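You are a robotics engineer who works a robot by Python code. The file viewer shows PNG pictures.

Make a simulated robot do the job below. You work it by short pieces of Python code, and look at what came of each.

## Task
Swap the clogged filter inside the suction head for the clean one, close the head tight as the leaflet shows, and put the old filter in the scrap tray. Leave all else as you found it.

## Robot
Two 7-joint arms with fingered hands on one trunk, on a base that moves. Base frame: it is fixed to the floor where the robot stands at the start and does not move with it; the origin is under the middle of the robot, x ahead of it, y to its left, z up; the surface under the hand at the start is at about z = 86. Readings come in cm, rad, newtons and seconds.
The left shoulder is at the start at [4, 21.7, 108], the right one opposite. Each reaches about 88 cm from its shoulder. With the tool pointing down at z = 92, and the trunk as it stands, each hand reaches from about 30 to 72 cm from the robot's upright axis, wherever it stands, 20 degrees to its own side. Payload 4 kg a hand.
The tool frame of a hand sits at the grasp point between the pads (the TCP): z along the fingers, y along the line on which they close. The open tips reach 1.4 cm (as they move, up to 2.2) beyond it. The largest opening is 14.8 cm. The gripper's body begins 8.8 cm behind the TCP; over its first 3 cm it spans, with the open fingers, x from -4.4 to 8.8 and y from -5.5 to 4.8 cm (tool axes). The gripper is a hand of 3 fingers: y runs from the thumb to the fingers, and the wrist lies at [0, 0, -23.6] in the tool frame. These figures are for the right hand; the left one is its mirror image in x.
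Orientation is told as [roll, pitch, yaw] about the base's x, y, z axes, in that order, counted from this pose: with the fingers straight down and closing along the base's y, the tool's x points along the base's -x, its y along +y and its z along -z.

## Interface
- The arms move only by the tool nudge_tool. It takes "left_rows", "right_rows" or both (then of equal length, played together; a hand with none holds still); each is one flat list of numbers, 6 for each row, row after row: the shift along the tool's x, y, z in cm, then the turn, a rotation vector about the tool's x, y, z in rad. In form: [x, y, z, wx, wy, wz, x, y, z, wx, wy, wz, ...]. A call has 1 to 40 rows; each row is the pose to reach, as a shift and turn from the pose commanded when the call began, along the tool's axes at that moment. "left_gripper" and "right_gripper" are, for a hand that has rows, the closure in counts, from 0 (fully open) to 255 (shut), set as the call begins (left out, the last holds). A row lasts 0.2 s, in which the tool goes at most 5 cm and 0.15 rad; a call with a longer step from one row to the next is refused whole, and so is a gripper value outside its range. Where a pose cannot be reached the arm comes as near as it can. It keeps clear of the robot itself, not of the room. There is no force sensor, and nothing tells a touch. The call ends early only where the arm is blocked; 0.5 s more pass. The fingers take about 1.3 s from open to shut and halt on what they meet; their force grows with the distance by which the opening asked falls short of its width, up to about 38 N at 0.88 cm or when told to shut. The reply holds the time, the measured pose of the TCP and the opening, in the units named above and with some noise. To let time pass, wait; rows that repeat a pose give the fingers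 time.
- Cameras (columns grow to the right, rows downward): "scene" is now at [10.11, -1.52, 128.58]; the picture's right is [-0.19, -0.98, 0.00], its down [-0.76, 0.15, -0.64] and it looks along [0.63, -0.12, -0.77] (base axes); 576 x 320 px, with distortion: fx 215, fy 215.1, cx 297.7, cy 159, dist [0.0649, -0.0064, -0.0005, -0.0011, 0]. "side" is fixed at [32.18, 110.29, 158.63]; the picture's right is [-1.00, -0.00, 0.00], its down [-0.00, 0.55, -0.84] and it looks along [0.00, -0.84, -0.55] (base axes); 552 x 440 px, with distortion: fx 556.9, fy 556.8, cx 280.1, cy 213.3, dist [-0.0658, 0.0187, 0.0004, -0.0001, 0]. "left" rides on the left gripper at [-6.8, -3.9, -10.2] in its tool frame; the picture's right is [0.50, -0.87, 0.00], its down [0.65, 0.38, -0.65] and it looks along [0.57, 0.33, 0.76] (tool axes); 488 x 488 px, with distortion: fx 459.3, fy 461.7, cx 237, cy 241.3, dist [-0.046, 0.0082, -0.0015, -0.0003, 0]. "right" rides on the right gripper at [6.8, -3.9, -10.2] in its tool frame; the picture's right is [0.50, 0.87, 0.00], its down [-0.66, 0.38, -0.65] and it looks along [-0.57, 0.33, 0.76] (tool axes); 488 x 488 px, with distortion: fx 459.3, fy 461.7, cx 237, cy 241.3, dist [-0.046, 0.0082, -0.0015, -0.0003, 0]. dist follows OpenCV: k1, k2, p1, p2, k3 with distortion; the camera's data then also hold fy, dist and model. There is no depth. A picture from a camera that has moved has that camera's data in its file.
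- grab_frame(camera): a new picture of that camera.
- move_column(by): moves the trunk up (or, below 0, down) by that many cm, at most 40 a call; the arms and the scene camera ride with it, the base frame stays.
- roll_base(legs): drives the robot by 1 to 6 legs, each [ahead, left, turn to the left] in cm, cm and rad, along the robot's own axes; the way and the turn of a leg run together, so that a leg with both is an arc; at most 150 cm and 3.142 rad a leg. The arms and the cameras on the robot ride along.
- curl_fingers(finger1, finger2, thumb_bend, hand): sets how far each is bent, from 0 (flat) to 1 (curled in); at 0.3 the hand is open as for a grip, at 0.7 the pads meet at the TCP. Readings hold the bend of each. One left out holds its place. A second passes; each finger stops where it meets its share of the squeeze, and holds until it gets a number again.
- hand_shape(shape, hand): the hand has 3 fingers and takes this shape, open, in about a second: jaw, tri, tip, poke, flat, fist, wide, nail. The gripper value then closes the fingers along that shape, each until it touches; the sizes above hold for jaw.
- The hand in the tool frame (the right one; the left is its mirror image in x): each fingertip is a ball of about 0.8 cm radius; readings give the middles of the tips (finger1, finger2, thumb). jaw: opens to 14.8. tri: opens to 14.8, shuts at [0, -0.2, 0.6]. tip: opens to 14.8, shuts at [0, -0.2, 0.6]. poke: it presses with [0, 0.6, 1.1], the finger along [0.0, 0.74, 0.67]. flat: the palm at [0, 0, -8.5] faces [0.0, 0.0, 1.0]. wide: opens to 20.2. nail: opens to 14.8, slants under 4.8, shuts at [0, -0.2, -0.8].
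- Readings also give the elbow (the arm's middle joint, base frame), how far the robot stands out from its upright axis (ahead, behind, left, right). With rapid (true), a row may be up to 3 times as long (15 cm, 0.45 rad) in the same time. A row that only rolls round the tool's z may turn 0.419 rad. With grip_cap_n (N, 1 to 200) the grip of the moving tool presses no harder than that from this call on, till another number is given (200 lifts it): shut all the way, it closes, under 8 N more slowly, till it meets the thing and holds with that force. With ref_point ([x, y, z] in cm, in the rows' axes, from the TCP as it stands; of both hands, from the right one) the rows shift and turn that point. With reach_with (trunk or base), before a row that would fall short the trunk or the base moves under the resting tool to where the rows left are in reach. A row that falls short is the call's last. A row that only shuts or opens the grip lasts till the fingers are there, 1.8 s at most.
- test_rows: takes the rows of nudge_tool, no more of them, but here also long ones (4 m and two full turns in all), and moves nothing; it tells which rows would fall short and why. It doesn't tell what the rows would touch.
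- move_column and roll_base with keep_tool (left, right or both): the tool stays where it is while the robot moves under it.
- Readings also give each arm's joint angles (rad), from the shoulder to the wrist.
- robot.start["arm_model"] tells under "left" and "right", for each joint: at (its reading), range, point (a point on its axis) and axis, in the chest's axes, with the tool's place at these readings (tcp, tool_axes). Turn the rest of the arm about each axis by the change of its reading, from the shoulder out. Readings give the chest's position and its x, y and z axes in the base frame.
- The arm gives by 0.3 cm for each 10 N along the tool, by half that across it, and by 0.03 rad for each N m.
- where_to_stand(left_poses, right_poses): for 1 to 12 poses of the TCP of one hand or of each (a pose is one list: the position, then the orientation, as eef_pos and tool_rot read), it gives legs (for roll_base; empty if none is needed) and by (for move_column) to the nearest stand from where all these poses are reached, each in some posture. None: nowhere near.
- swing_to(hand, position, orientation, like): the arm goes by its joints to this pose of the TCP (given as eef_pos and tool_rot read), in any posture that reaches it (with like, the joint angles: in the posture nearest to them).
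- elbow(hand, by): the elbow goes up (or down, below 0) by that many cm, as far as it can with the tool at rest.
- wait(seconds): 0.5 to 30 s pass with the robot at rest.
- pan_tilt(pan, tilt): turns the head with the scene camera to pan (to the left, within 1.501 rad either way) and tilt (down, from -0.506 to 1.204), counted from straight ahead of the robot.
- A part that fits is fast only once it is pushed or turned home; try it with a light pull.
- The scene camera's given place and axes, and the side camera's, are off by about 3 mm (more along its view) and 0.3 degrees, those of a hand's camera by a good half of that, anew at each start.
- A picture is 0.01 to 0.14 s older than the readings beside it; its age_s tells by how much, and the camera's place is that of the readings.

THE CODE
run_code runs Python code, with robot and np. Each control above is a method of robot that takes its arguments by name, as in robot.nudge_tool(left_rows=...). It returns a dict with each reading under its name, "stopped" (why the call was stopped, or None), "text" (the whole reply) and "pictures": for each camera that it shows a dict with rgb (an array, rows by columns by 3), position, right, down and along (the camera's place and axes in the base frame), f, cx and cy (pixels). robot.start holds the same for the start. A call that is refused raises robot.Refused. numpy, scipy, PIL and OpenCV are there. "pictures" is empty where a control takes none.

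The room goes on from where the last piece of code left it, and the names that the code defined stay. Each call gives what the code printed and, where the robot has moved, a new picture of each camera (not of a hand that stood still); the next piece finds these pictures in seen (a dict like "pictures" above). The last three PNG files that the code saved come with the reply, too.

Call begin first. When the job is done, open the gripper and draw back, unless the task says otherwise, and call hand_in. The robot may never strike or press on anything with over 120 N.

Request:
begin()

```text
The code runs in /workdir/runs/start0.
time_s: 0.0
left_eef_pos: [43.53, 12.58, 106.09]
left_tool_rot: [0.002, 0.0, 0.002]
left_finger_gap: 14.77
left_shape: jaw
left_bend: [0.3, 0.3, 0.3]
left_fingertips: [[-7.15, 4.08, 0.54], [7.05, 4.14, 0.59], [0.03, -8.25, 0.58]]
left_joint angles: [2.07, 0.546, -1.553, 1.787, -1.848, 2.166, -1.038]
left_elbow: [32.69, 37.99, 123.77]
right_eef_pos: [42.66, -22.84, 106.3]
right_tool_rot: [0.002, 0.002, -0.002]
right_finger_gap: 14.8
right_shape: jaw
right_bend: [0.3, 0.3, 0.3]
right_fingertips: [[7.08, 4.08, 0.63], [-7.09, 4.12, 0.65], [0.06, -8.14, 0.58]]
right_joint angles: [2.032, 0.791, -1.475, 1.848, -2.03, 2.388, 1.812]
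right_elbow: [28.61, -45.54, 121.1]
trunk travel left (down, up): [-25.0, 25.6]
robot x, y, heading: [0.23, 0.03, -0.003]
stands out: [52.9, 27.6, 44.2, 52.4]
chest position: [0.4, -0.13, 108.05]
chest axes: [[1.0, 0.0, -0.0043], [0.0, 1.0, 0.0005], [0.0043, -0.0005, 1.0]]
head pan, tilt: [-0.19, 0.874]
at 0 s; pictures: scene, right, left, side
```

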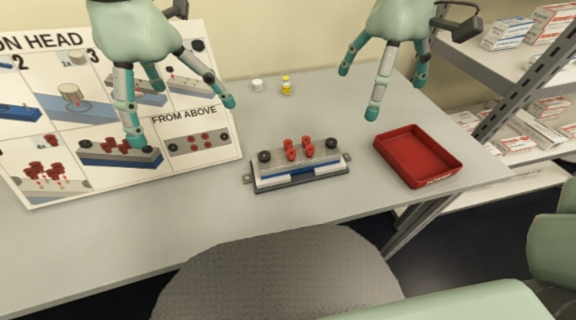

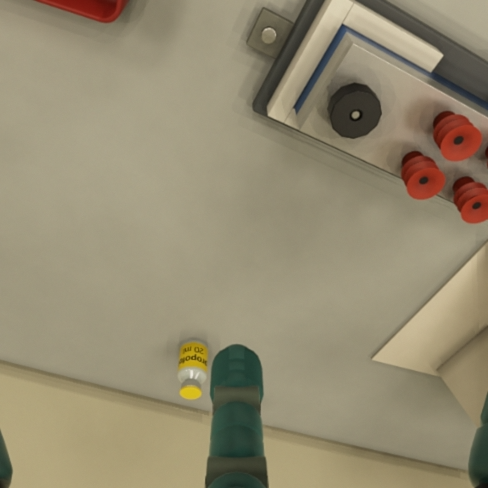

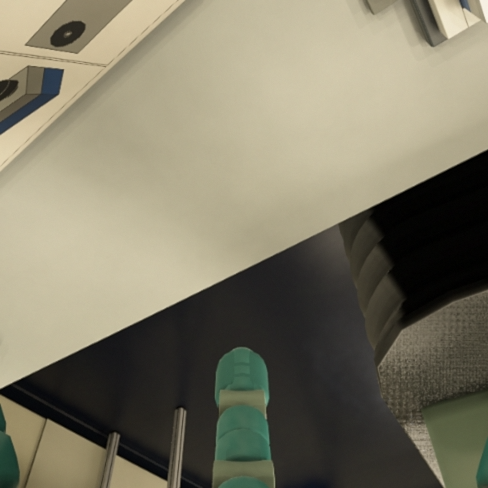

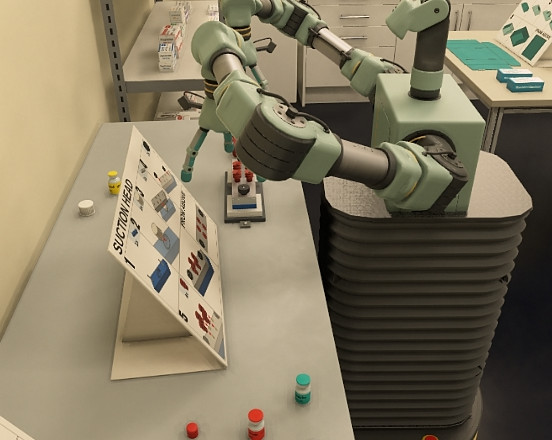

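```python
from PIL import Image
import cv2
print(robot.start.keys())
for k,v in robot.start['pictures'].items():
    print(k,{a:b for a,b in v.items() if a!='rgb'})
def save(img,name,scale=2,crop=None):
    if crop: img=img[crop[1]:crop[3],crop[0]:crop[2]]
    im=Image.fromarray(np.array(img)); im=im.resize((int(im.width*scale),int(im.height*scale)),Image.LANCZOS); im.save(name)
P=robot.start['pictures']
save(P['scene']['rgb'],'a.png',3)
save(P['right']['rgb'],'b.png',2)
save(P['side']['rgb'],'c.png',2.5)
print(robot.start['arm_model'])
```

```text
dict_keys(['stopped', 'text', 'time_s', 'left_eef_pos', 'left_tool_rot', 'left_finger_gap', 'left_shape', 'left_bend', 'left_fingertips', 'left_joint angles', 'left_elbow', 'right_eef_pos', 'right_tool_rot', 'right_finger_gap', 'right_shape', 'right_bend', 'right_fingertips', 'right_joint angles', 'right_elbow', 'trunk travel left (down, up)', 'robot x, y, heading', 'stands out', 'chest position', 'chest axes', 'head pan, tilt', 'pictures', 'arm_model'])
scene {'position': array([ 10.11,  -1.52, 128.58]), 'right': array([-1.894e-01, -9.819e-01,  3.000e-04]), 'down': array([-0.7559,  0.1456, -0.6383]), 'along': array([ 0.6267, -0.1212, -0.7698]), 'f': 215.0, 'cx': 297.7, 'cy': 159.0, 'fy': 215.1, 'dist': array([ 0.0649, -0.0064, -0.0005, -0.0011,  0.    ]), 'model': 'radial', 'age_s': 0.024}
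right {'position': array([ 35.88, -26.76, 116.57]), 'right': array([-0.4991,  0.8666,  0.0016]), 'down': array([0.6571, 0.3772, 0.6527]), 'along': array([ 0.565 ,  0.3268, -0.7577]), 'f': 459.3, 'cx': 237.0, 'cy': 241.3, 'fy': 461.7, 'dist': array([-0.046 ,  0.0082, -0.0015, -0.0003,  0.    ]), 'model': 'radial', 'age_s': 0.044}
left {'position': array([ 50.09,   8.83, 116.18]), 'right': array([-4.988e-01, -8.667e-01,  2.000e-04]), 'down': array([-0.6549,  0.377 ,  0.655 ]), 'along': array([-0.5678,  0.3265, -0.7556]), 'f': 459.3, 'cx': 237.0, 'cy': 241.3, 'fy': 461.7, 'dist': array([-0.046 ,  0.0082, -0.0015, -0.0003,  0.    ]), 'model': 'radial', 'age_s': 0.018}
side {'position': array([ 32.18, 110.29, 158.63]), 'right': array([-1.    , -0.0034,  0.    ]), 'down': array([-0.0019,  0.5482, -0.8363]), 'along': array([ 0.0029, -0.8363, -0.5482]), 'f': 556.9, 'cx': 280.1, 'cy': 213.3, 'fy': 556.8, 'dist': array([-0.0658,  0.0187,  0.0004, -0.0001,  0.    ]), 'model': 'radial', 'age_s': 0.049}
{'left': {'at': [2.06996, 0.54576, -1.55247, 1.78704, -1.84813, 2.16526, -1.03847], 'range': [[-1.15192, 2.96706], [-0.40143, 2.56563], [-2.56563, 2.56563], [0.03491, 2.51327], [-2.86234, 2.86234], [-2.86234, 2.86234], [-3.00197, 3.00197]], 'point': [[3.53, 14.69, 0.09], [3.53, 21.71, 0.09], [11.74, 27.4, 4.6], [32.22, 38.11, 15.94], [37.14, 30.67, 18.86], [42.33, 12.8, 22.11], [42.38, 12.8, 16.61]], 'axis': [[0.0, -1.0, 0.0005], [-0.4825, 0.0004, 0.8759], [-0.7486, -0.5193, -0.4122], [0.4907, -0.0161, -0.8712], [-0.2748, 0.946, -0.1722], [0.4349, 0.7467, 0.5033], [-0.0078, 0.0004, 1.0]], 'slides': [False, False, False, False, False, False, False], 'tcp': [42.52, 12.79, -1.46], 'tool_axes': [[-1.0, -0.001, -0.0078], [-0.0009, 1.0, -0.0004], [0.0078, -0.0004, -1.0]]}, 'right': {'at': [2.03087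, 0.79046, -1.47533, 1.8483, -2.03052, 2.38813, 1.81165], 'range': [[-1.15192, 2.96706], [-0.40143, 2.56563], [-2.56563, 2.56563], [0.03491, 2.51327], [-2.86234, 2.86234], [-2.86234, 2.86234], [-3.00197, 3.00197]], 'point': [[3.53, -14.59, 0.1], [3.53, -21.6, 0.11], [10.42, -29.39, 3.56], [28.28, -45.45, 12.84], [34.09, -39.21, 16.75], [41.55, -22.8, 22.41], [41.59, -22.8, 16.91]], 'axis': [[0.0, -1.0, 0.0005], [0.4479, -0.0004, -0.8941], [0.629, -0.7105, 0.3155], [-0.5064, -0.0666, 0.8597], [0.3949, 0.8684, 0.2999], [-0.2027, 0.8413, -0.5012], [0.007, 0.0005, -1.0]], 'slides': [False, False, False, False, False, False, False], 'tcp': [41.72, -22.79, -1.16], 'tool_axes': [[-1.0, 0.0004, -0.007], [0.0004, 1.0, 0.0005], [0.007, 0.0005, -1.0]]}}
at 0 s; pictures: a.png, b.png, c.png
```

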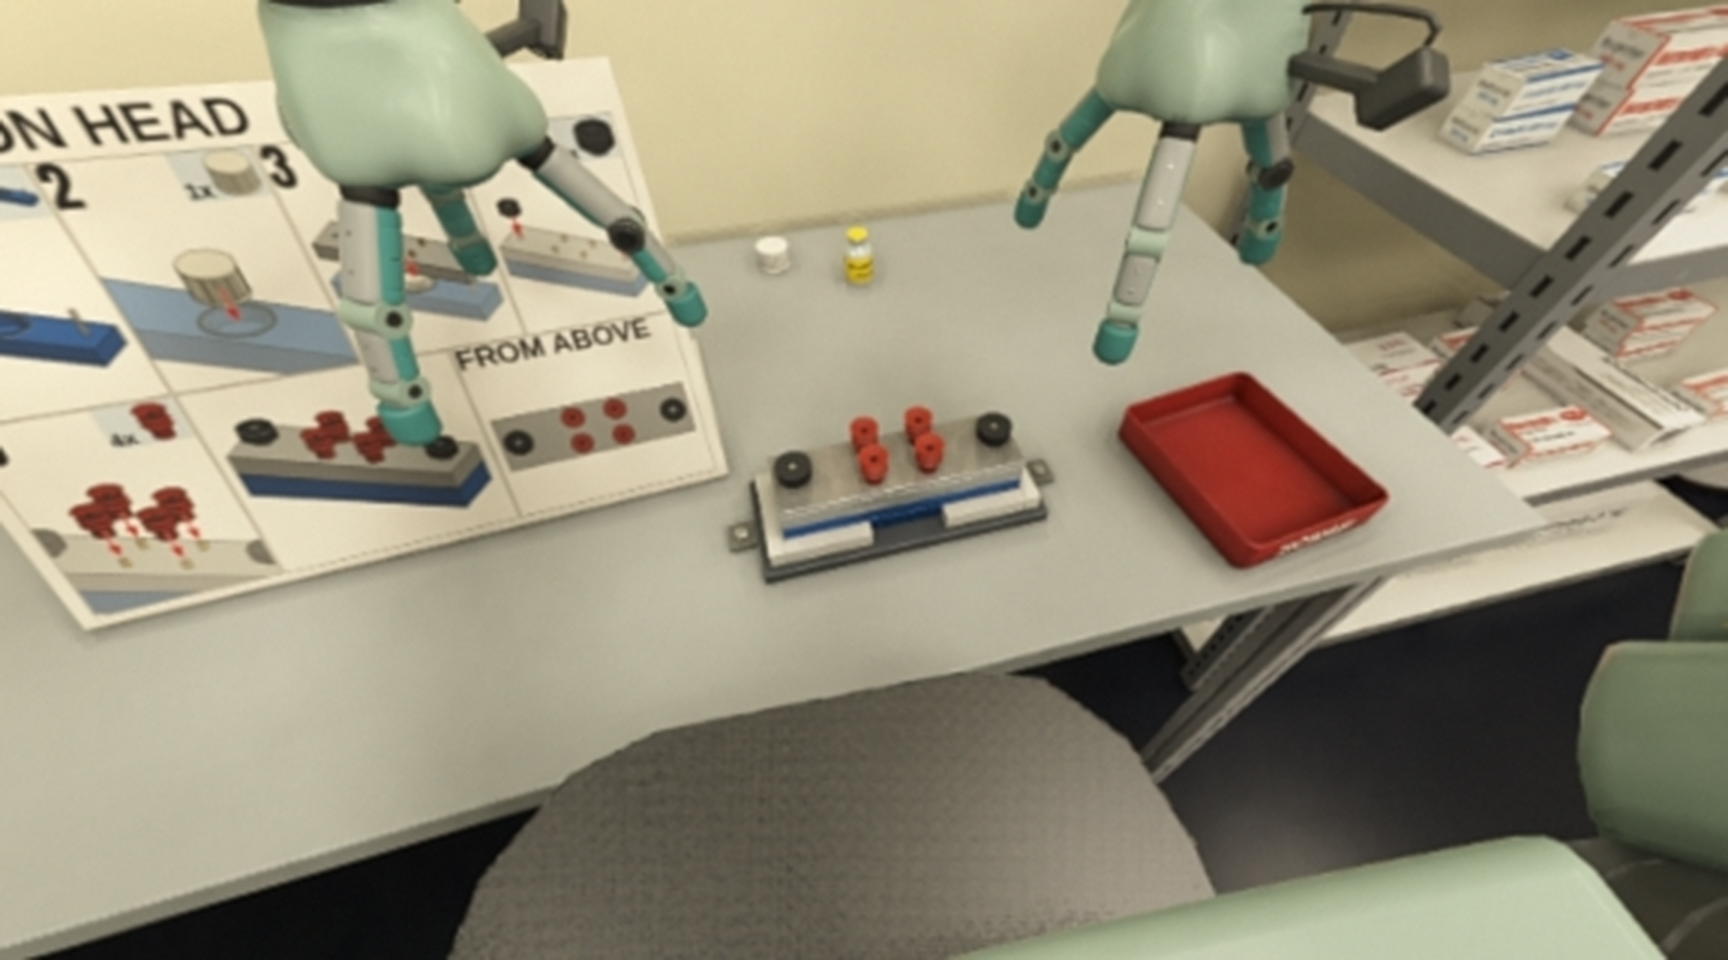

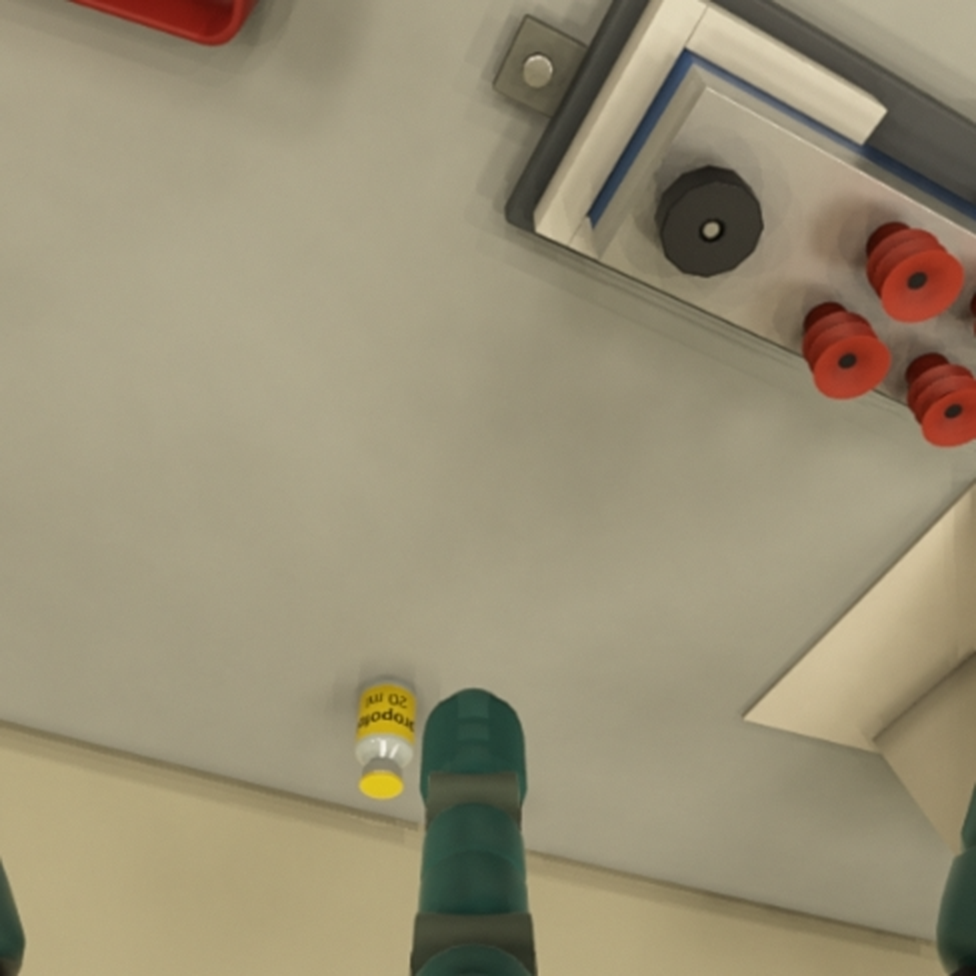

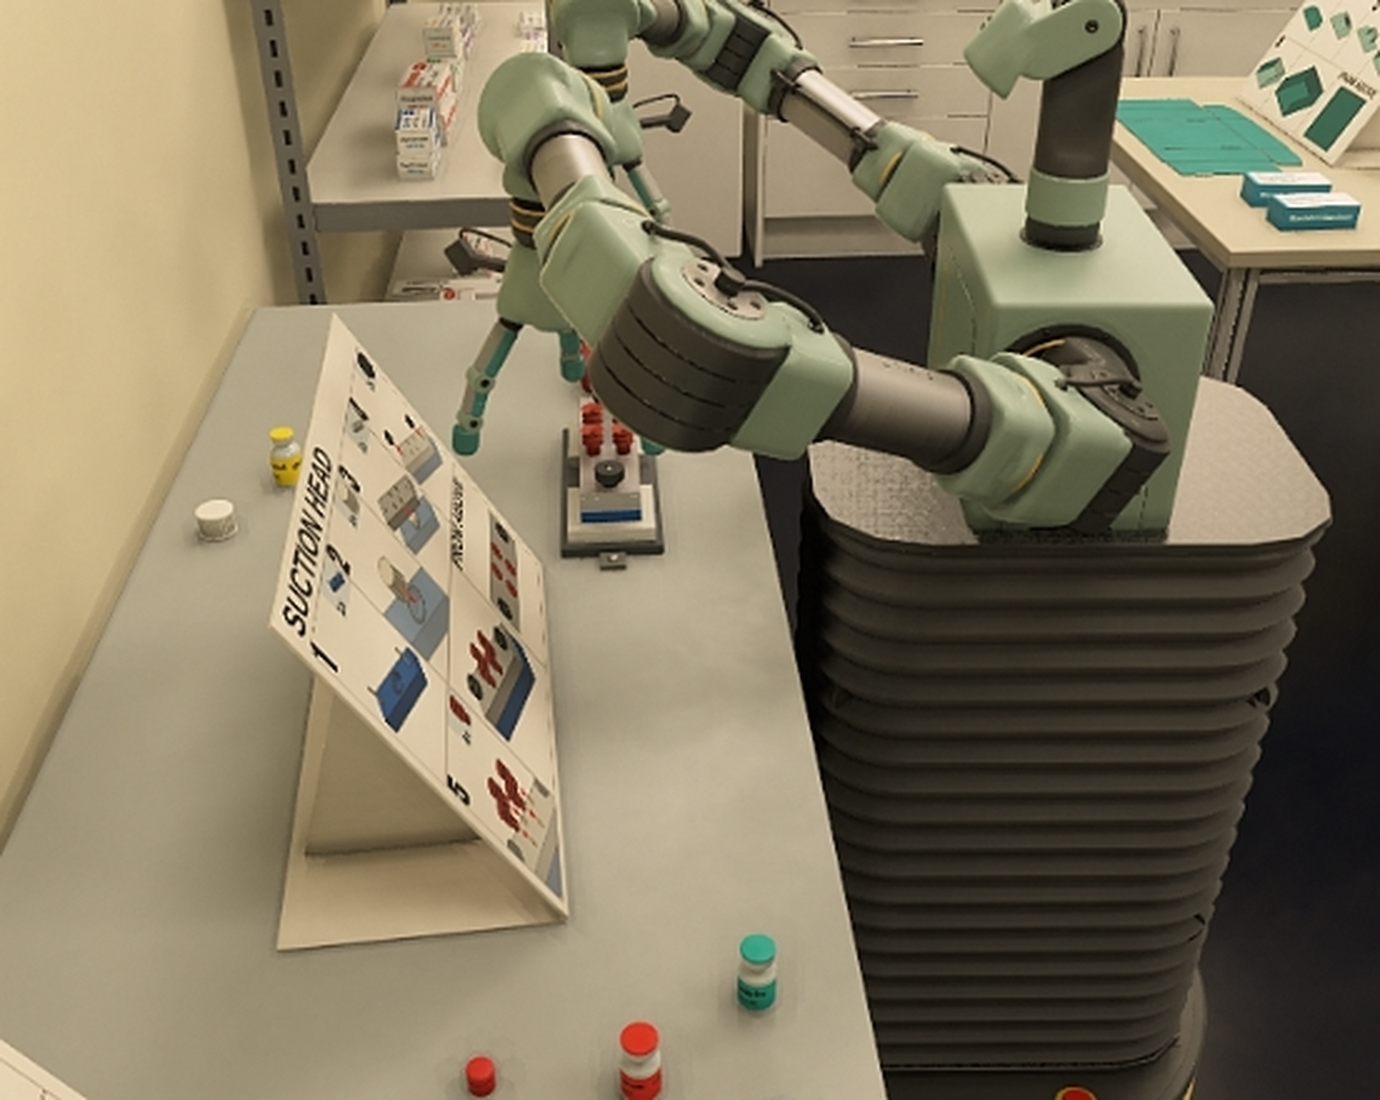

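```python
from scipy.spatial.transform import Rotation as Rot
from scipy.optimize import least_squares
np.set_printoptions(precision=3,suppress=True,linewidth=150)
R0=np.diag([-1.,1,-1])
def rpy2R(r): return Rot.from_euler('xyz',r).as_matrix()@R0
def R2rpy(R): return Rot.from_matrix(R@R0).as_euler('xyz')
last=dict(robot.start)
def upd(r):
    global last
    last.update({k:v for k,v in r.items() if k!='pictures'})
    if r.get('stopped'): print('STOPPED:',r['stopped'])
    return r
def pose(h): return np.array(last[h+'_eef_pos'],float), rpy2R(last[h+'_tool_rot'])
def Kof(c): return np.array([[c['f'],0,c['cx']],[0,c.get('fy',c['f']),c['cy']],[0,0,1.]])
def Rof(c):
    M=np.array([c['right'],c['down'],c['along']],float)
    u,s,vt=np.linalg.svd(M); return u@vt
def proj(c,X):
    X=np.atleast_2d(np.array(X,float)); Y=(X-np.array(c['position']))@Rof(c).T
    uv,_=cv2.projectPoints(Y,np.zeros(3),np.zeros(3),Kof(c),np.array(c['dist'],float))
    return uv[:,0,:]
def ray(c,uv):
    p=cv2.undistortPointsIter(np.array(uv,float).reshape(1,1,2),Kof(c),np.array(c['dist'],float),None,None,(3,50,1e-9))[0,0]
    d=Rof(c).T@np.array([p[0],p[1],1]); return np.array(c['position'],float),d/np.linalg.norm(d)
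def onz(c,uv,z):
    o,d=ray(c,uv); return o+d*(z-o[2])/d[2]
def tri(obs):
    A=np.zeros((3,3));b=np.zeros(3);rs=[]
    for c,uv in obs:
        o,d=ray(c,uv); M=np.eye(3)-np.outer(d,d); A+=M;b+=M@o; rs.append((o,M))
    X=np.linalg.solve(A,b); return X,np.array([np.linalg.norm(M@(X-o)) for o,M in rs])
S=P['scene'];Rr=P['right'];Sd=P['side']
print('right nut',tri([(S,(994/3,427/3)),(Rr,(711/2,229/2))]))
print('left nut',tri([(S,(792/3,467/3)),(Sd,(610/2.5,468/2.5))]))
print('vial top',tri([(S,(857/3,233/3)),(Rr,(381/2,785/2)),(Sd,(281/2.5,434/2.5))]))
print('filter top',tri([(S,(772/3,245/3)),(Sd,(214/2.5,511/2.5))]))
print('bolt r',tri([(S,(1038/3,470/3)),(Rr,(537/2,70/2))]))
print('bolt l',tri([(S,(741/3,533/3)),(Sd,(612/2.5,558/2.5))]))
print('leaflet top right',tri([(S,(608/3,58/3)),(Sd,(333/2.5,315/2.5))]))
print('leaflet bot right',onz(S,(727/3,474/3),86))
print('leaflet bot left',tri([(S,(88/3,630/3)),(Sd,(567/2.5,915/2.5))]))
for p in [(1242,373),(1122,412),(1240,566),(1388,495)]: print('tray',onz(S,np.array(p)/3,89))
for p in [(0,950),(1550,515),(1160,175)]: print('table',onz(S,np.array(p)/3,86))
```

```text
right nut (array([ 42.251, -15.57 ,  93.205]), array([0.045, 0.045]))
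left nut (array([40.904, -0.111, 93.469]), array([0.054, 0.054]))
vial top (array([74.287, -9.997, 91.525]), array([0.031, 0.019, 0.04 ]))
filter top (array([78.928, -0.808, 88.333]), array([0.088, 0.088]))
bolt r (array([ 42.681, -20.48 ,  86.504]), array([0.11, 0.11]))
bolt l (array([40.719,  4.682, 86.739]), array([0.097, 0.097]))
leaflet top right (array([ 62.114,   7.548, 112.255]), array([0.013, 0.013]))
leaflet bot right [47.791  5.684 86.   ]
leaflet bot left (array([41.399, 46.772, 86.466]), array([0.092, 0.092]))
tray [ 48.319 -40.945  89.   ]
tray [ 45.739 -28.521  89.   ]
tray [ 29.707 -30.214  89.   ]
tray [ 33.506 -44.148  89.   ]
table [23.019 41.37  86.   ]
table [ 31.295 -57.739  86.   ]
table [ 89.943 -53.693  86.   ]
at 0 s; pictures: none, as the robot has not moved
```

```python
cmd={h:pose(h) for h in ('left','right')}
def rows_for(h,wps,step=2.5,rstep=0.12,start=None):
    p0,Rc=cmd[h] if start is None else start
    rows=[];pp,Rp=p0,Rc
    for p,R in wps:
        p=np.array(p,float)
        rv=Rot.from_matrix(Rp.T@R).as_rotvec()
        n=max(1,int(np.ceil(np.linalg.norm(p-pp)/step-1e-9)),int(np.ceil(np.linalg.norm(rv)/rstep-1e-9)))
        for i in range(1,n+1):
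            pi=pp+(p-pp)*i/n; Ri=Rp@Rot.from_rotvec(rv*i/n).as_matrix()
            rows.append((pi,Ri))
        pp,Rp=p,R
    return rows
def rel(h,poses):
    p0,Rc=cmd[h]; out=[]
    for p,R in poses: out+=list(Rc.T@(p-p0))+list(Rot.from_matrix(Rc.T@R).as_rotvec())
    return [float(x) for x in out]
def err(h):
    p,R=pose(h); return p-cmd[h][0], Rot.from_matrix(R@cmd[h][1].T).as_rotvec()
def show(h):
    e=err(h); print(h,'pos',np.array(last[h+'_eef_pos']),'rot',np.array(last[h+'_tool_rot']),'gap',last[h+'_finger_gap'],'err',e[0],e[1],'t',last['time_s'])
def play(h,poses,grip=None,**kw):
    r=None
    while poses:
        # keep chunks under ~2.9 rad and 40 rows
        n=0
        for p,R in poses[:40]:
            if np.linalg.norm(Rot.from_matrix(cmd[h][1].T@R).as_rotvec())>2.9: break
            n+=1
        ch,poses=poses[:n],poses[n:]
        a={h+'_rows':rel(h,ch)}
        if grip is not None: a[h+'_gripper']=int(grip); grip=None
        r=upd(robot.nudge_tool(**a,**kw))
        if r.get('stopped'):
            print(r['text']); cmd[h]=pose(h); return r
        cmd[h]=ch[-1]
    return r
def go(h,p=None,R=None,step=2.5,rstep=0.12,grip=None,quiet=False,**kw):
    p=cmd[h][0] if p is None else np.array(p,float); R=cmd[h][1] if R is None else R
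    r=play(h,rows_for(h,[(p,R)],step,rstep),grip,**kw)
    if not quiet: show(h)
    return r
def test(h,wps):
    r=robot.test_rows(**{h+'_rows':rel(h,wps)}); print(r['text']); return r
def grab(c):
    r=robot.grab_frame(camera=c); upd(r); return r['pictures'][c]
r=go('left',[40,14,124],rpy2R([0,0,0]))
print(r['text'])
upd(robot.pan_tilt(pan=0.55,tilt=0.55))
c=grab('scene'); save(c['rgb'],'a.png',4,(120,40,470,300))
```

```text
left pos [ 39.85  14.12 123.92] rot [0.002 0.002 0.002] gap 14.77 err [-0.15  0.12 -0.08] [0.002 0.002 0.002] t 2.2
time_s: 2.2
left_eef_pos: [39.85, 14.12, 123.92]
left_tool_rot: [0.002, 0.002, 0.002]
left_finger_gap: 14.77
left_shape: jaw
left_bend: [0.3, 0.3, 0.3]
left_fingertips: [[-7.15, 4.08, 0.54], [7.05, 4.14, 0.59], [0.03, -8.25, 0.58]]
left_joint angles: [2.515, 0.438, -1.751, 1.381, -1.772, 2.536, -1.559]
left_elbow: [24.59, 34.32, 135.32]
right_eef_pos: [42.69, -22.89, 106.26]
right_tool_rot: [0.002, 0.004, -0.002]
right_finger_gap: 14.8
right_shape: jaw
right_bend: [0.3, 0.3, 0.3]
right_fingertips: [[7.08, 4.08, 0.63], [-7.09, 4.12, 0.65], [0.06, -8.14, 0.58]]
right_joint angles: [2.03, 0.791, -1.477, 1.845, -2.032, 2.388, 1.808]
right_elbow: [28.61, -45.54, 121.1]
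left joints allow a turn about the tool's z of: [1.396, -4.712]
trunk travel left (down, up): [-25.0, 25.6]
robot x, y, heading: [0.23, 0.03, -0.003]
stands out: [50.9, 27.6, 41.8, 52.4]
chest position: [0.35, -0.15, 108.05]
chest axes: [[1.0, 0.0, -0.0039], [0.0, 1.0, 0.0006], [0.0039, -0.0006, 1.0]]
head pan, tilt: [-0.19, 0.874]
at 4 s; pictures: scene, left, side, a.png
```

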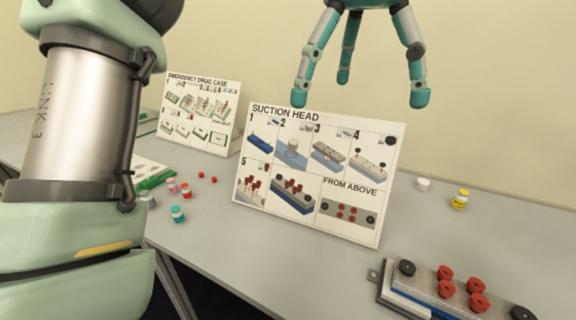

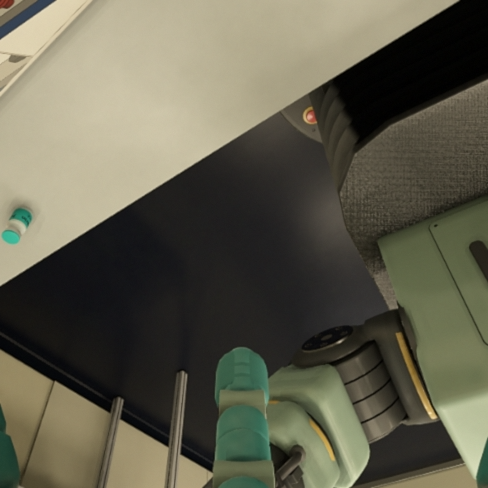

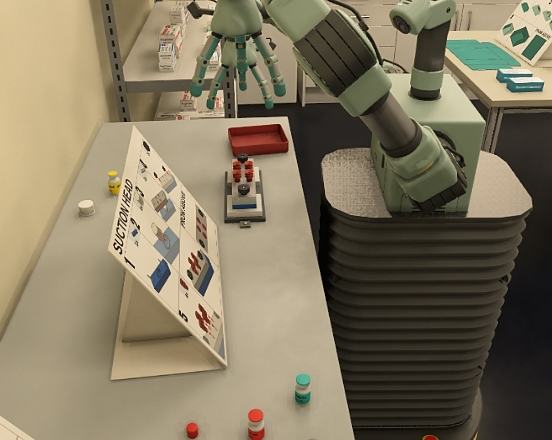

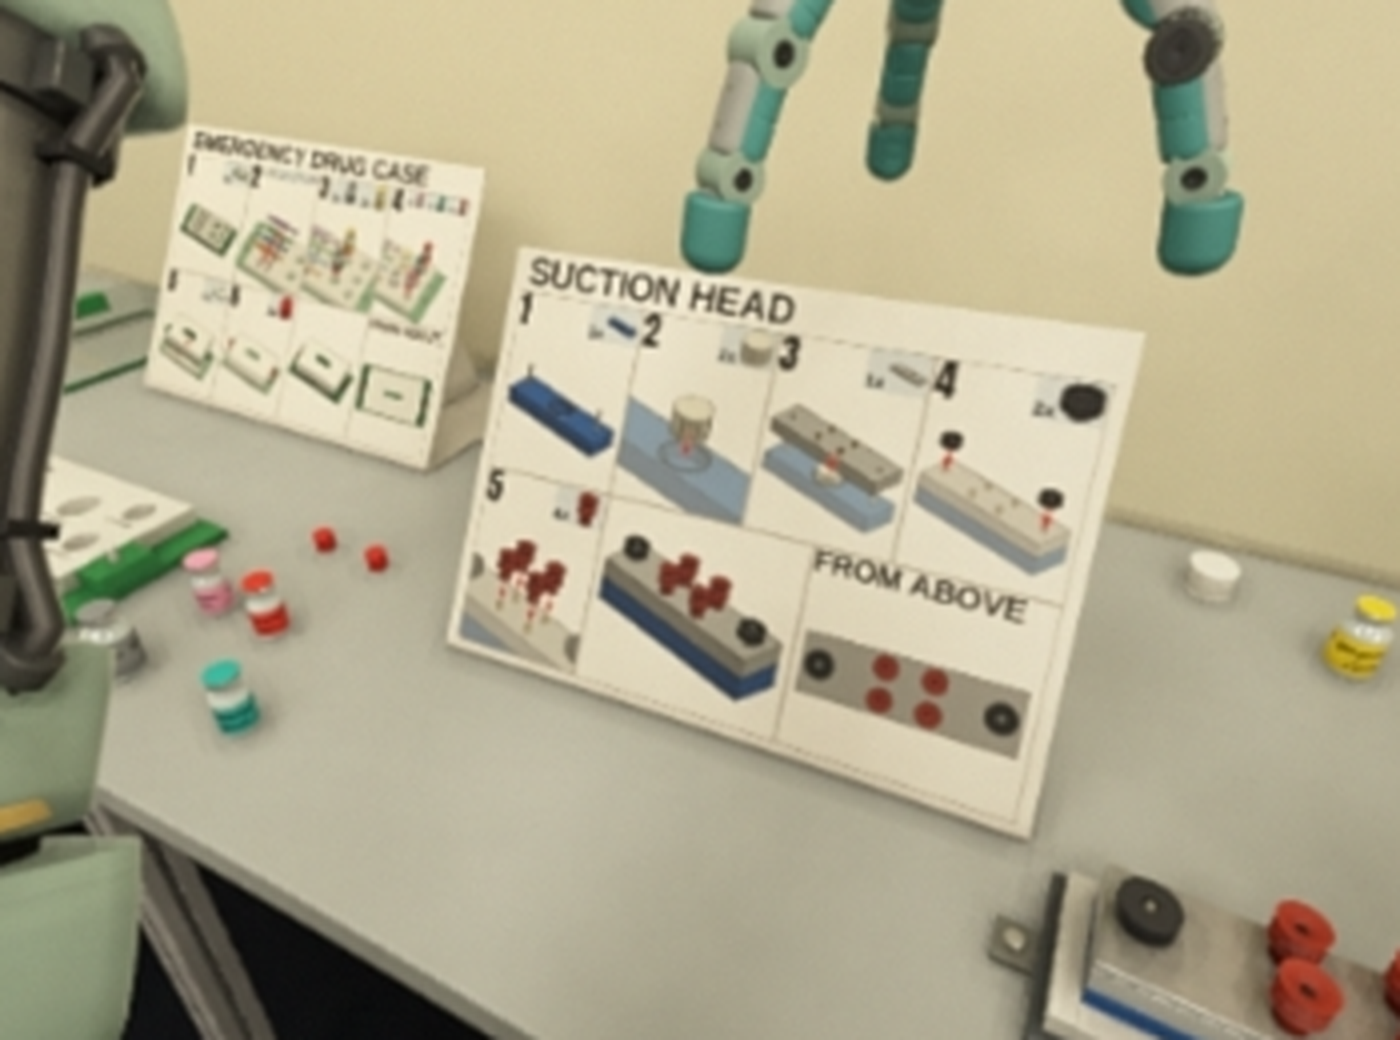

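```python
def avgpose(h,n=4):
    ps=[];rs=[]
    for i in range(n):
        upd(robot.grab_frame(camera='side')); p,R=pose(h); ps.append(p); rs.append(R)
    return np.mean(ps,0),Rot.from_matrix(np.array(rs)).mean().as_matrix(),np.std(ps,0)
for h in ('left','right'):
    p,R,s=avgpose(h,6); print(h,p,R2rpy(R),s); cmd[h]=(p,R)
wps=[([38,20,122],rpy2R([0,0,1.9])),([35,26,118],rpy2R([0,0,3.8]))]
test('left',wps[:1])
r=play('left',rows_for('left',wps)); show('left'); print(r['text'])
c=grab('left'); save(c['rgb'][::-1,::-1],'a.png',2.5)
```

```text
left [ 39.86  14.16 123.95] [0.004 0.002 0.002] [0. 0. 0.]
right [ 42.69 -22.88 106.27] [ 0.002  0.004 -0.002] [0. 0. 0.]
every row is in reach
left fingertips at the last pose, as now bent (base frame): [[31.8, 25.4, 121.4], [36.3, 12.0, 121.5], [45.7, 22.7, 121.5]]
left pos [ 34.92  26.03 118.08] rot [ 0.005  0.001 -2.484] gap 14.77 err [-0.08  0.03  0.08] [-0.003 -0.004 -0.001] t 12.0
time_s: 12.0
left_eef_pos: [34.92, 26.03, 118.08]
left_tool_rot: [0.005, 0.001, -2.484]
left_finger_gap: 14.77
left_shape: jaw
left_bend: [0.3, 0.3, 0.3]
left_fingertips: [[-7.15, 4.08, 0.54], [7.05, 4.14, 0.59], [0.03, -8.25, 0.58]]
left_joint angles: [2.496, 0.836, -1.702, 1.782, -1.859, 2.566, 2.251]
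left_elbow: [20.97, 46.49, 129.25]
right_eef_pos: [42.67, -22.81, 106.29]
right_tool_rot: [0.002, 0.002, -0.002]
right_finger_gap: 14.8
right_shape: jaw
right_bend: [0.3, 0.3, 0.3]
right_fingertips: [[7.08, 4.08, 0.63], [-7.09, 4.12, 0.65], [0.06, -8.14, 0.58]]
right_joint angles: [2.028, 0.791, -1.477, 1.847, -2.032, 2.386, 1.81]
right_elbow: [28.61, -45.54, 121.1]
left joints allow a turn about the tool's z of: [5.236, -0.873]
trunk travel left (down, up): [-25.0, 25.6]
robot x, y, heading: [0.23, 0.03, -0.003]
stands out: [50.9, 27.6, 53.8, 52.3]
chest position: [0.37, 0.11, 108.11]
chest axes: [[1.0, 0.0, -0.0037], [0.0, 1.0, -0.0001], [0.0037, 0.0001, 1.0]]
head pan, tilt: [0.55, 0.55]
at 12 s; pictures: scene, left, side, a.png
```

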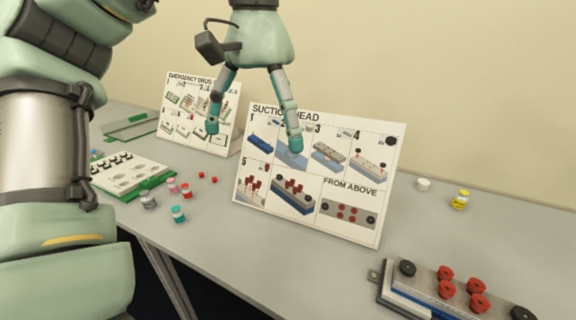

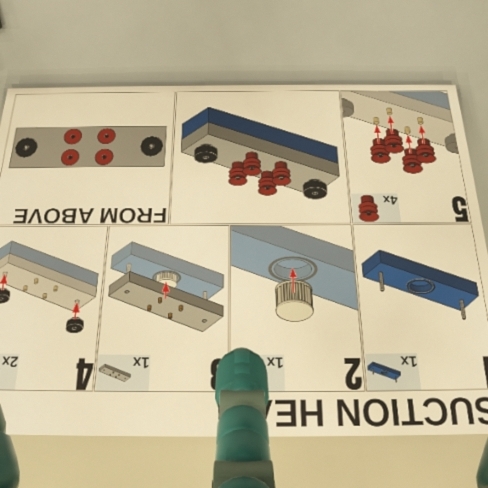

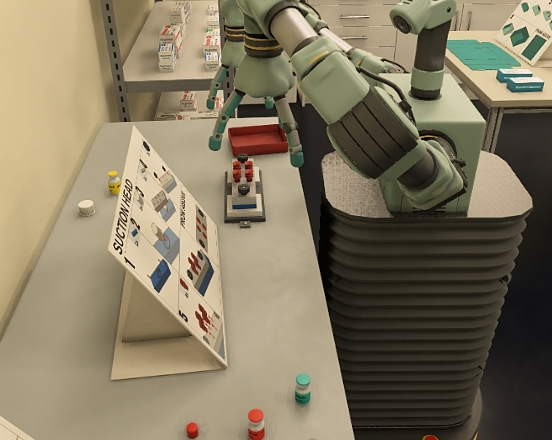

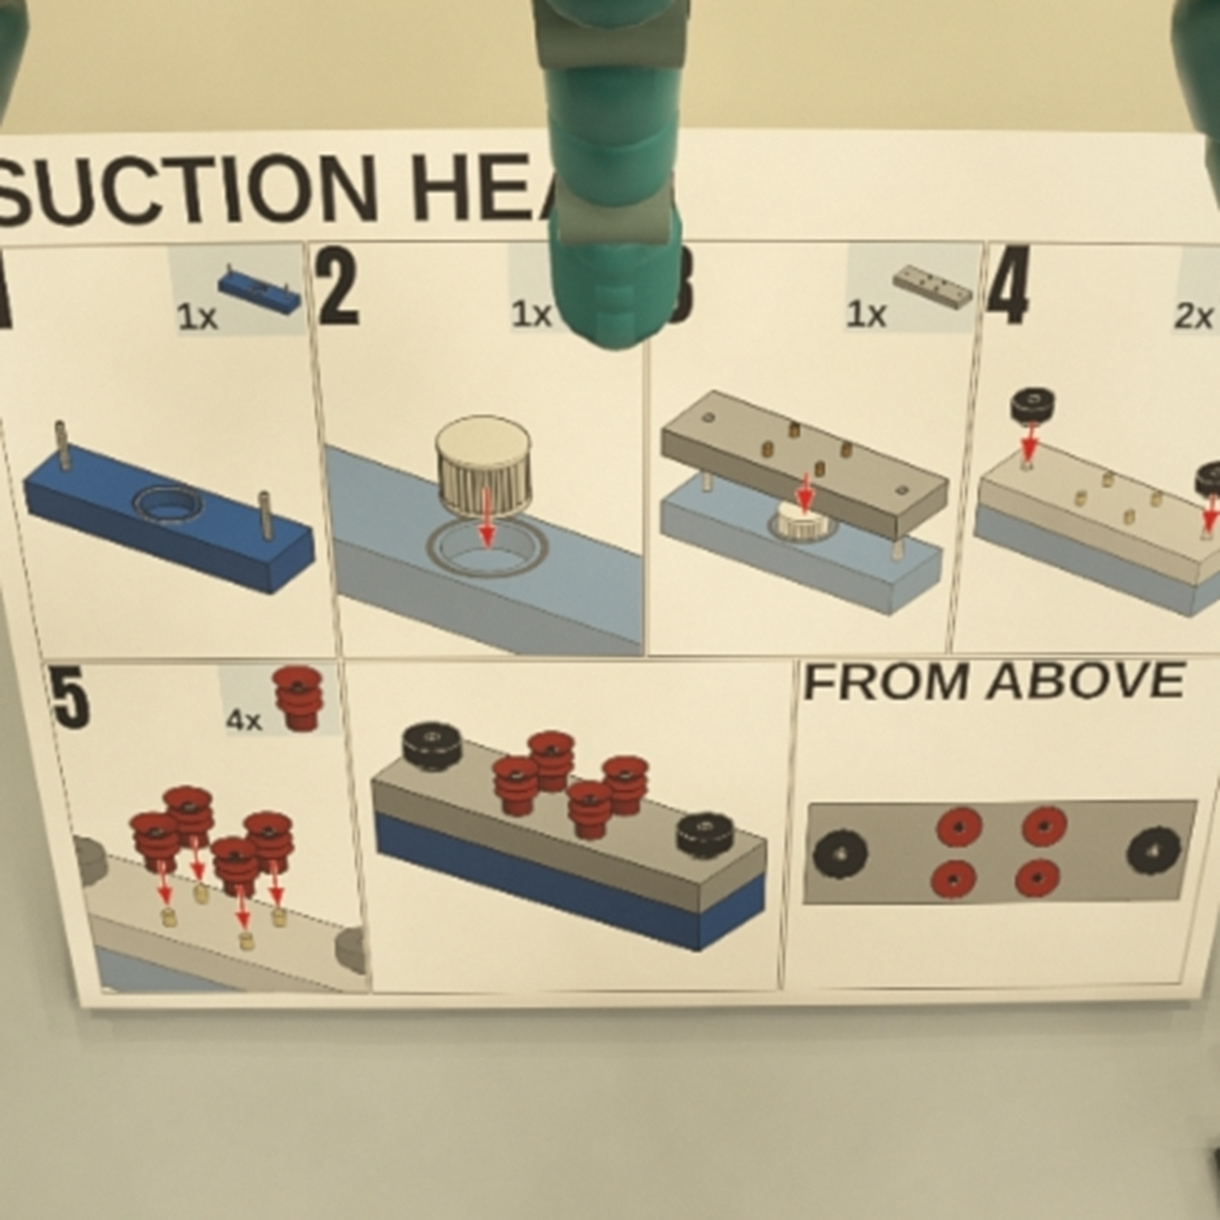

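```python
upd(robot.pan_tilt(pan=-0.19,tilt=0.75))
r=go('left',[38,8,108],rpy2R([0,0,2.3]))
c1=grab('left'); save(c1['rgb'][::-1,::-1],'a.png',2.5)
def grip(h,g,n=1,**kw):
    r=play(h,[cmd[h]]*n,grip=g,**kw); return r
for g in (100,150,180,200,220):
    r=grip('right',g,2); print(g,last['right_finger_gap'],last['right_bend'],last['right_fingertips'],last['time_s'])
r=grip('right',180,2)
c=grab('right'); save(c['rgb'][::-1,::-1],'b.png',2)
c=grab('scene'); save(c['rgb'],'c.png',4,(200,0,500,250))
```

```text
left pos [ 37.97   8.06 108.11] rot [0.003 0.003 2.297] gap 14.77 err [-0.03  0.06  0.11] [-0.004  0.    -0.003] t 17.2
100 8.97 [0.46, 0.46, 0.45] [[4.7, 2.57, 0.6], [-4.57, 2.53, 0.65], [0.06, -5.32, 0.6]] 19.9
150 6.09 [0.54, 0.54, 0.53] [[3.28, 1.9, 0.61], [-3.25, 1.92, 0.59], [-0.05, -3.77, 0.54]] 21.5
180 4.23 [0.59, 0.59, 0.58] [[2.4, 1.37, 0.62], [-2.47, 1.35, 0.6], [-0.02, -2.89, 0.63]] 22.8
200 3.11 [0.63, 0.63, 0.61] [[2.02, 1.08, 0.51], [-1.84, 1.09, 0.52], [0.01, -2.17, 0.48]] 23.8
220 1.89 [0.69, 0.69, 0.65] [[1.01, 0.64, 0.4], [-0.97, 0.54, 0.43], [0.0, -1.37, 0.33]] 24.9
at 26 s; pictures: scene, right, left, side, a.png, b.png, c.png
```

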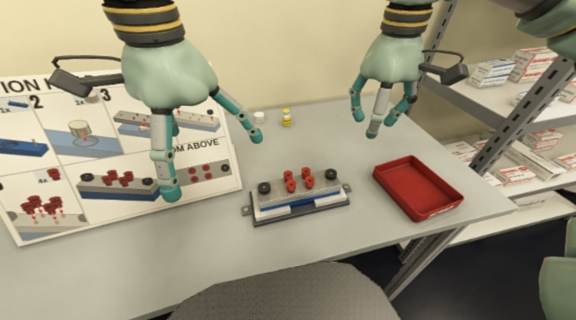

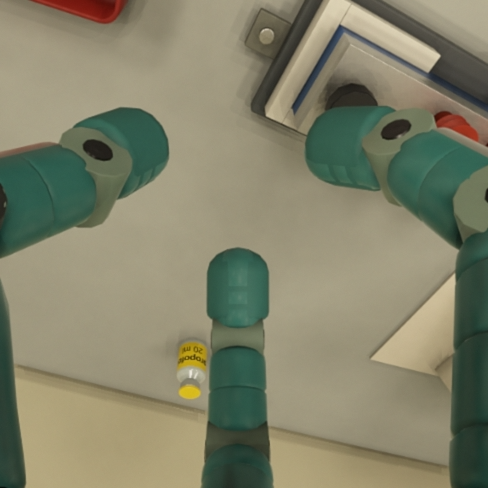

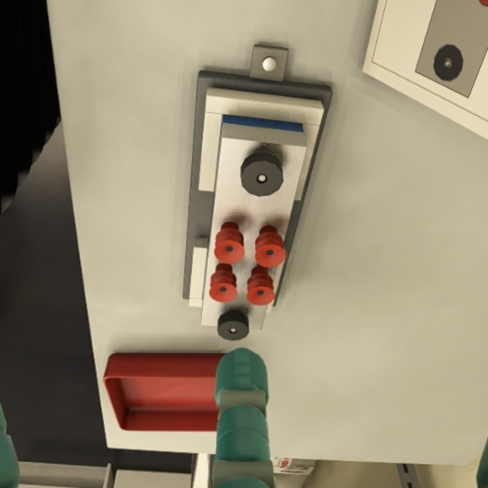

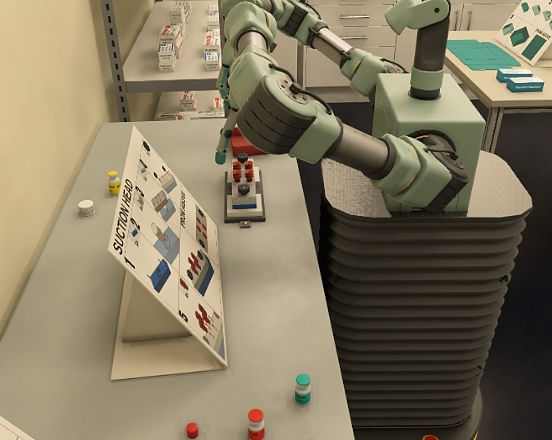

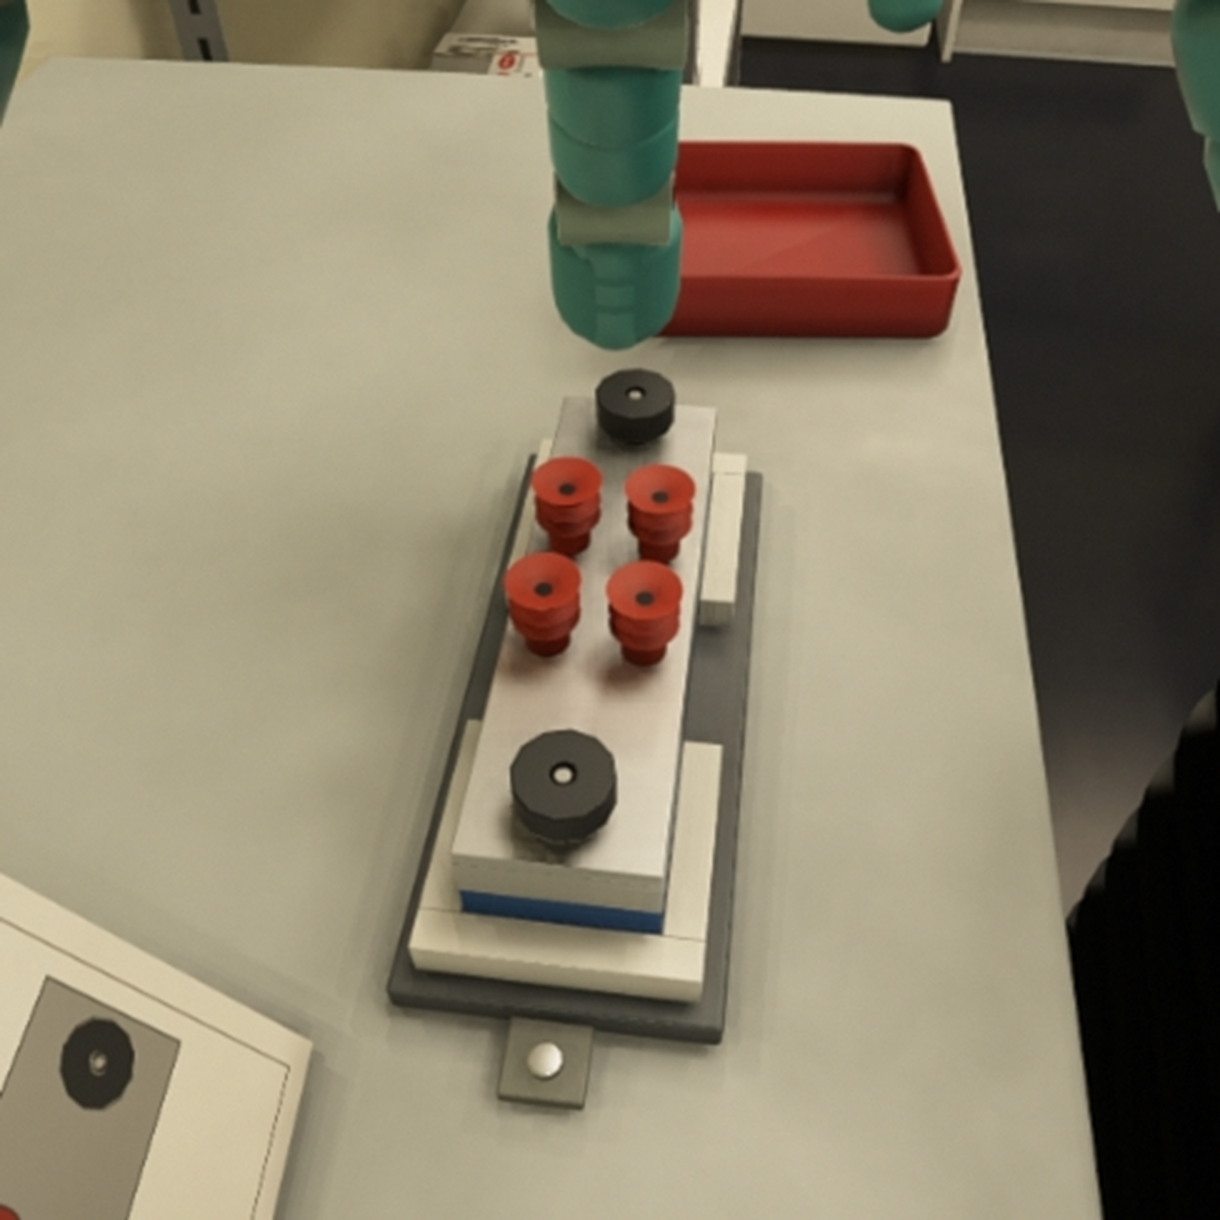

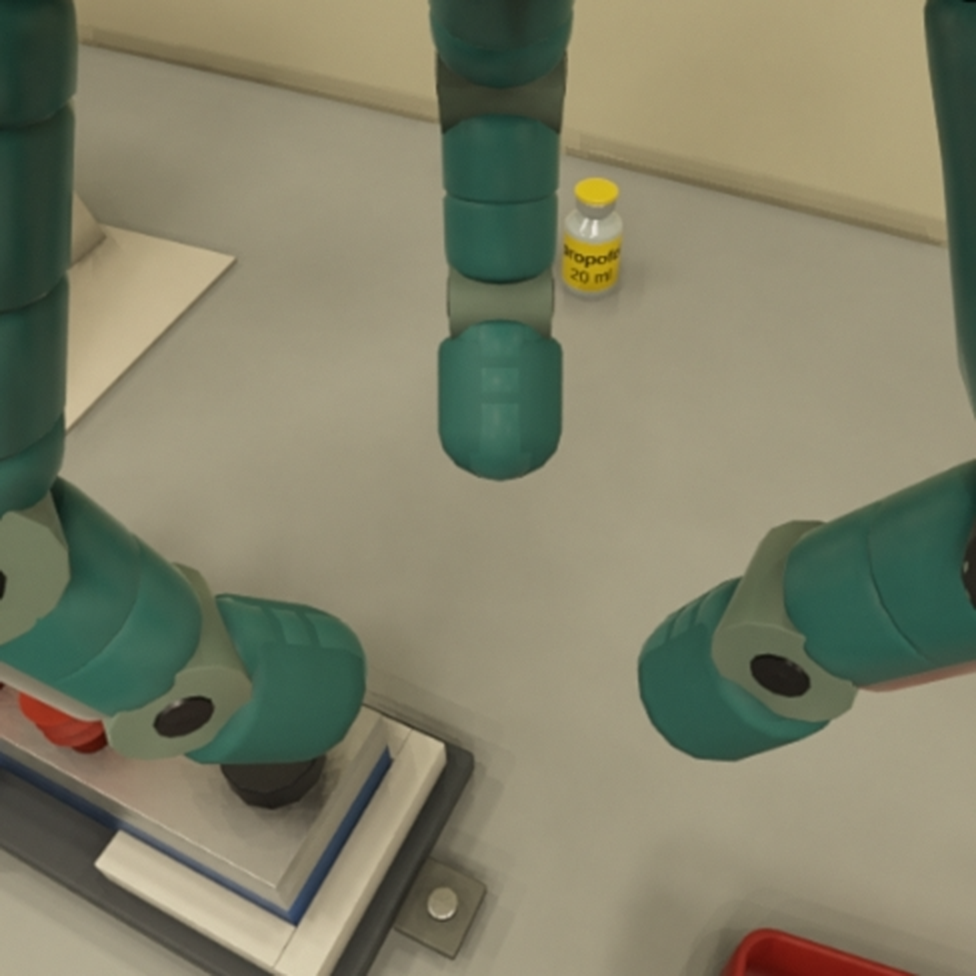

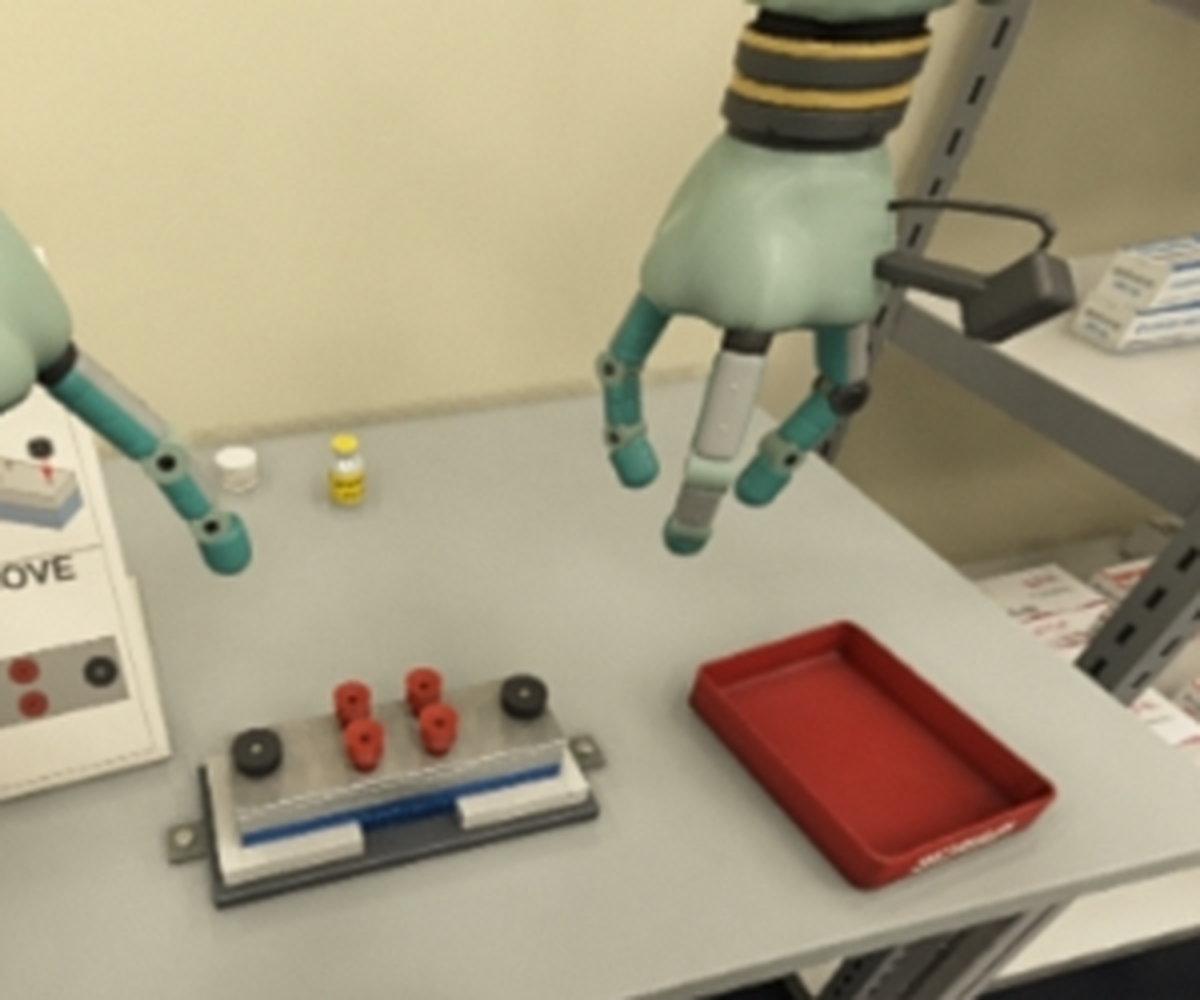

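```python
print('cup',tri([(c1,(488-643/2.5,488-597/2.5)),(S,(874/3,459/3))]))
print('lnut',tri([(c1,(488-563/2.5,488-775/2.5)),(S,(792/3,467/3))]))
go('left',[34,22,114],rpy2R([0,0,2.3]))
r=go('right',[42.2,-15.6,101],rpy2R([0,0,0]),grip=0)
print(r['text'])
cal=[]
def shot(h='right'):
    c=dict(grab(h)); c['tp'],c['tR']=pose(h); c['cp'],c['cR']=cmd[h]; c['joints']=last[h+'_joint angles']; return c
cal.append(shot())
```

```text
cup (array([40.319, -6.007, 93.926]), array([0.09, 0.09]))
lnut (array([41.276, -0.167, 93.225]), array([0.085, 0.085]))
left pos [ 34.    22.08 114.06] rot [0.003 0.005 2.297] gap 14.77 err [0.   0.08 0.06] [-0.006 -0.001 -0.003] t 28.7
right pos [ 42.08 -15.52 101.04] rot [ 0.001 -0.004  0.   ] gap 14.77 err [-0.12  0.08  0.04] [ 0.001 -0.004  0.   ] t 30.9
time_s: 30.9
left_eef_pos: [33.99, 22.09, 114.04]
left_tool_rot: [0.003, 0.005, 2.297]
left_finger_gap: 14.77
left_shape: jaw
left_bend: [0.3, 0.3, 0.3]
left_fingertips: [[-7.15, 4.08, 0.54], [7.05, 4.14, 0.59], [0.03, -8.25, 0.58]]
left_joint angles: [2.381, 0.81, -1.6, 1.943, -1.71, 2.36, 1.084]
left_elbow: [22.96, 45.82, 127.95]
right_eef_pos: [42.08, -15.52, 101.04]
right_tool_rot: [0.001, -0.004, 0.0]
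right_finger_gap: 14.77
right_shape: jaw
right_bend: [0.3, 0.3, 0.3]
right_fingertips: [[7.03, 4.1, 0.58], [-7.1, 4.11, 0.65], [0.04, -8.19, 0.58]]
right_joint angles: [1.854, 0.644, -1.377, 1.955, -2.054, 2.283, 2.117]
right_elbow: [33.65, -41.25, 117.35]
right joints allow a turn about the tool's z of: [1.222, -5.236]
trunk travel left (down, up): [-25.0, 25.6]
robot x, y, heading: [0.23, 0.03, -0.003]
stands out: [50.4, 27.6, 52.6, 48.0]
chest position: [0.41, 0.11, 108.03]
chest axes: [[1.0, 0.0, -0.0039], [0.0, 1.0, -0.0002], [0.0039, 0.0002, 1.0]]
head pan, tilt: [-0.19, 0.752]
at 31 s; pictures: scene, right, left, side
```

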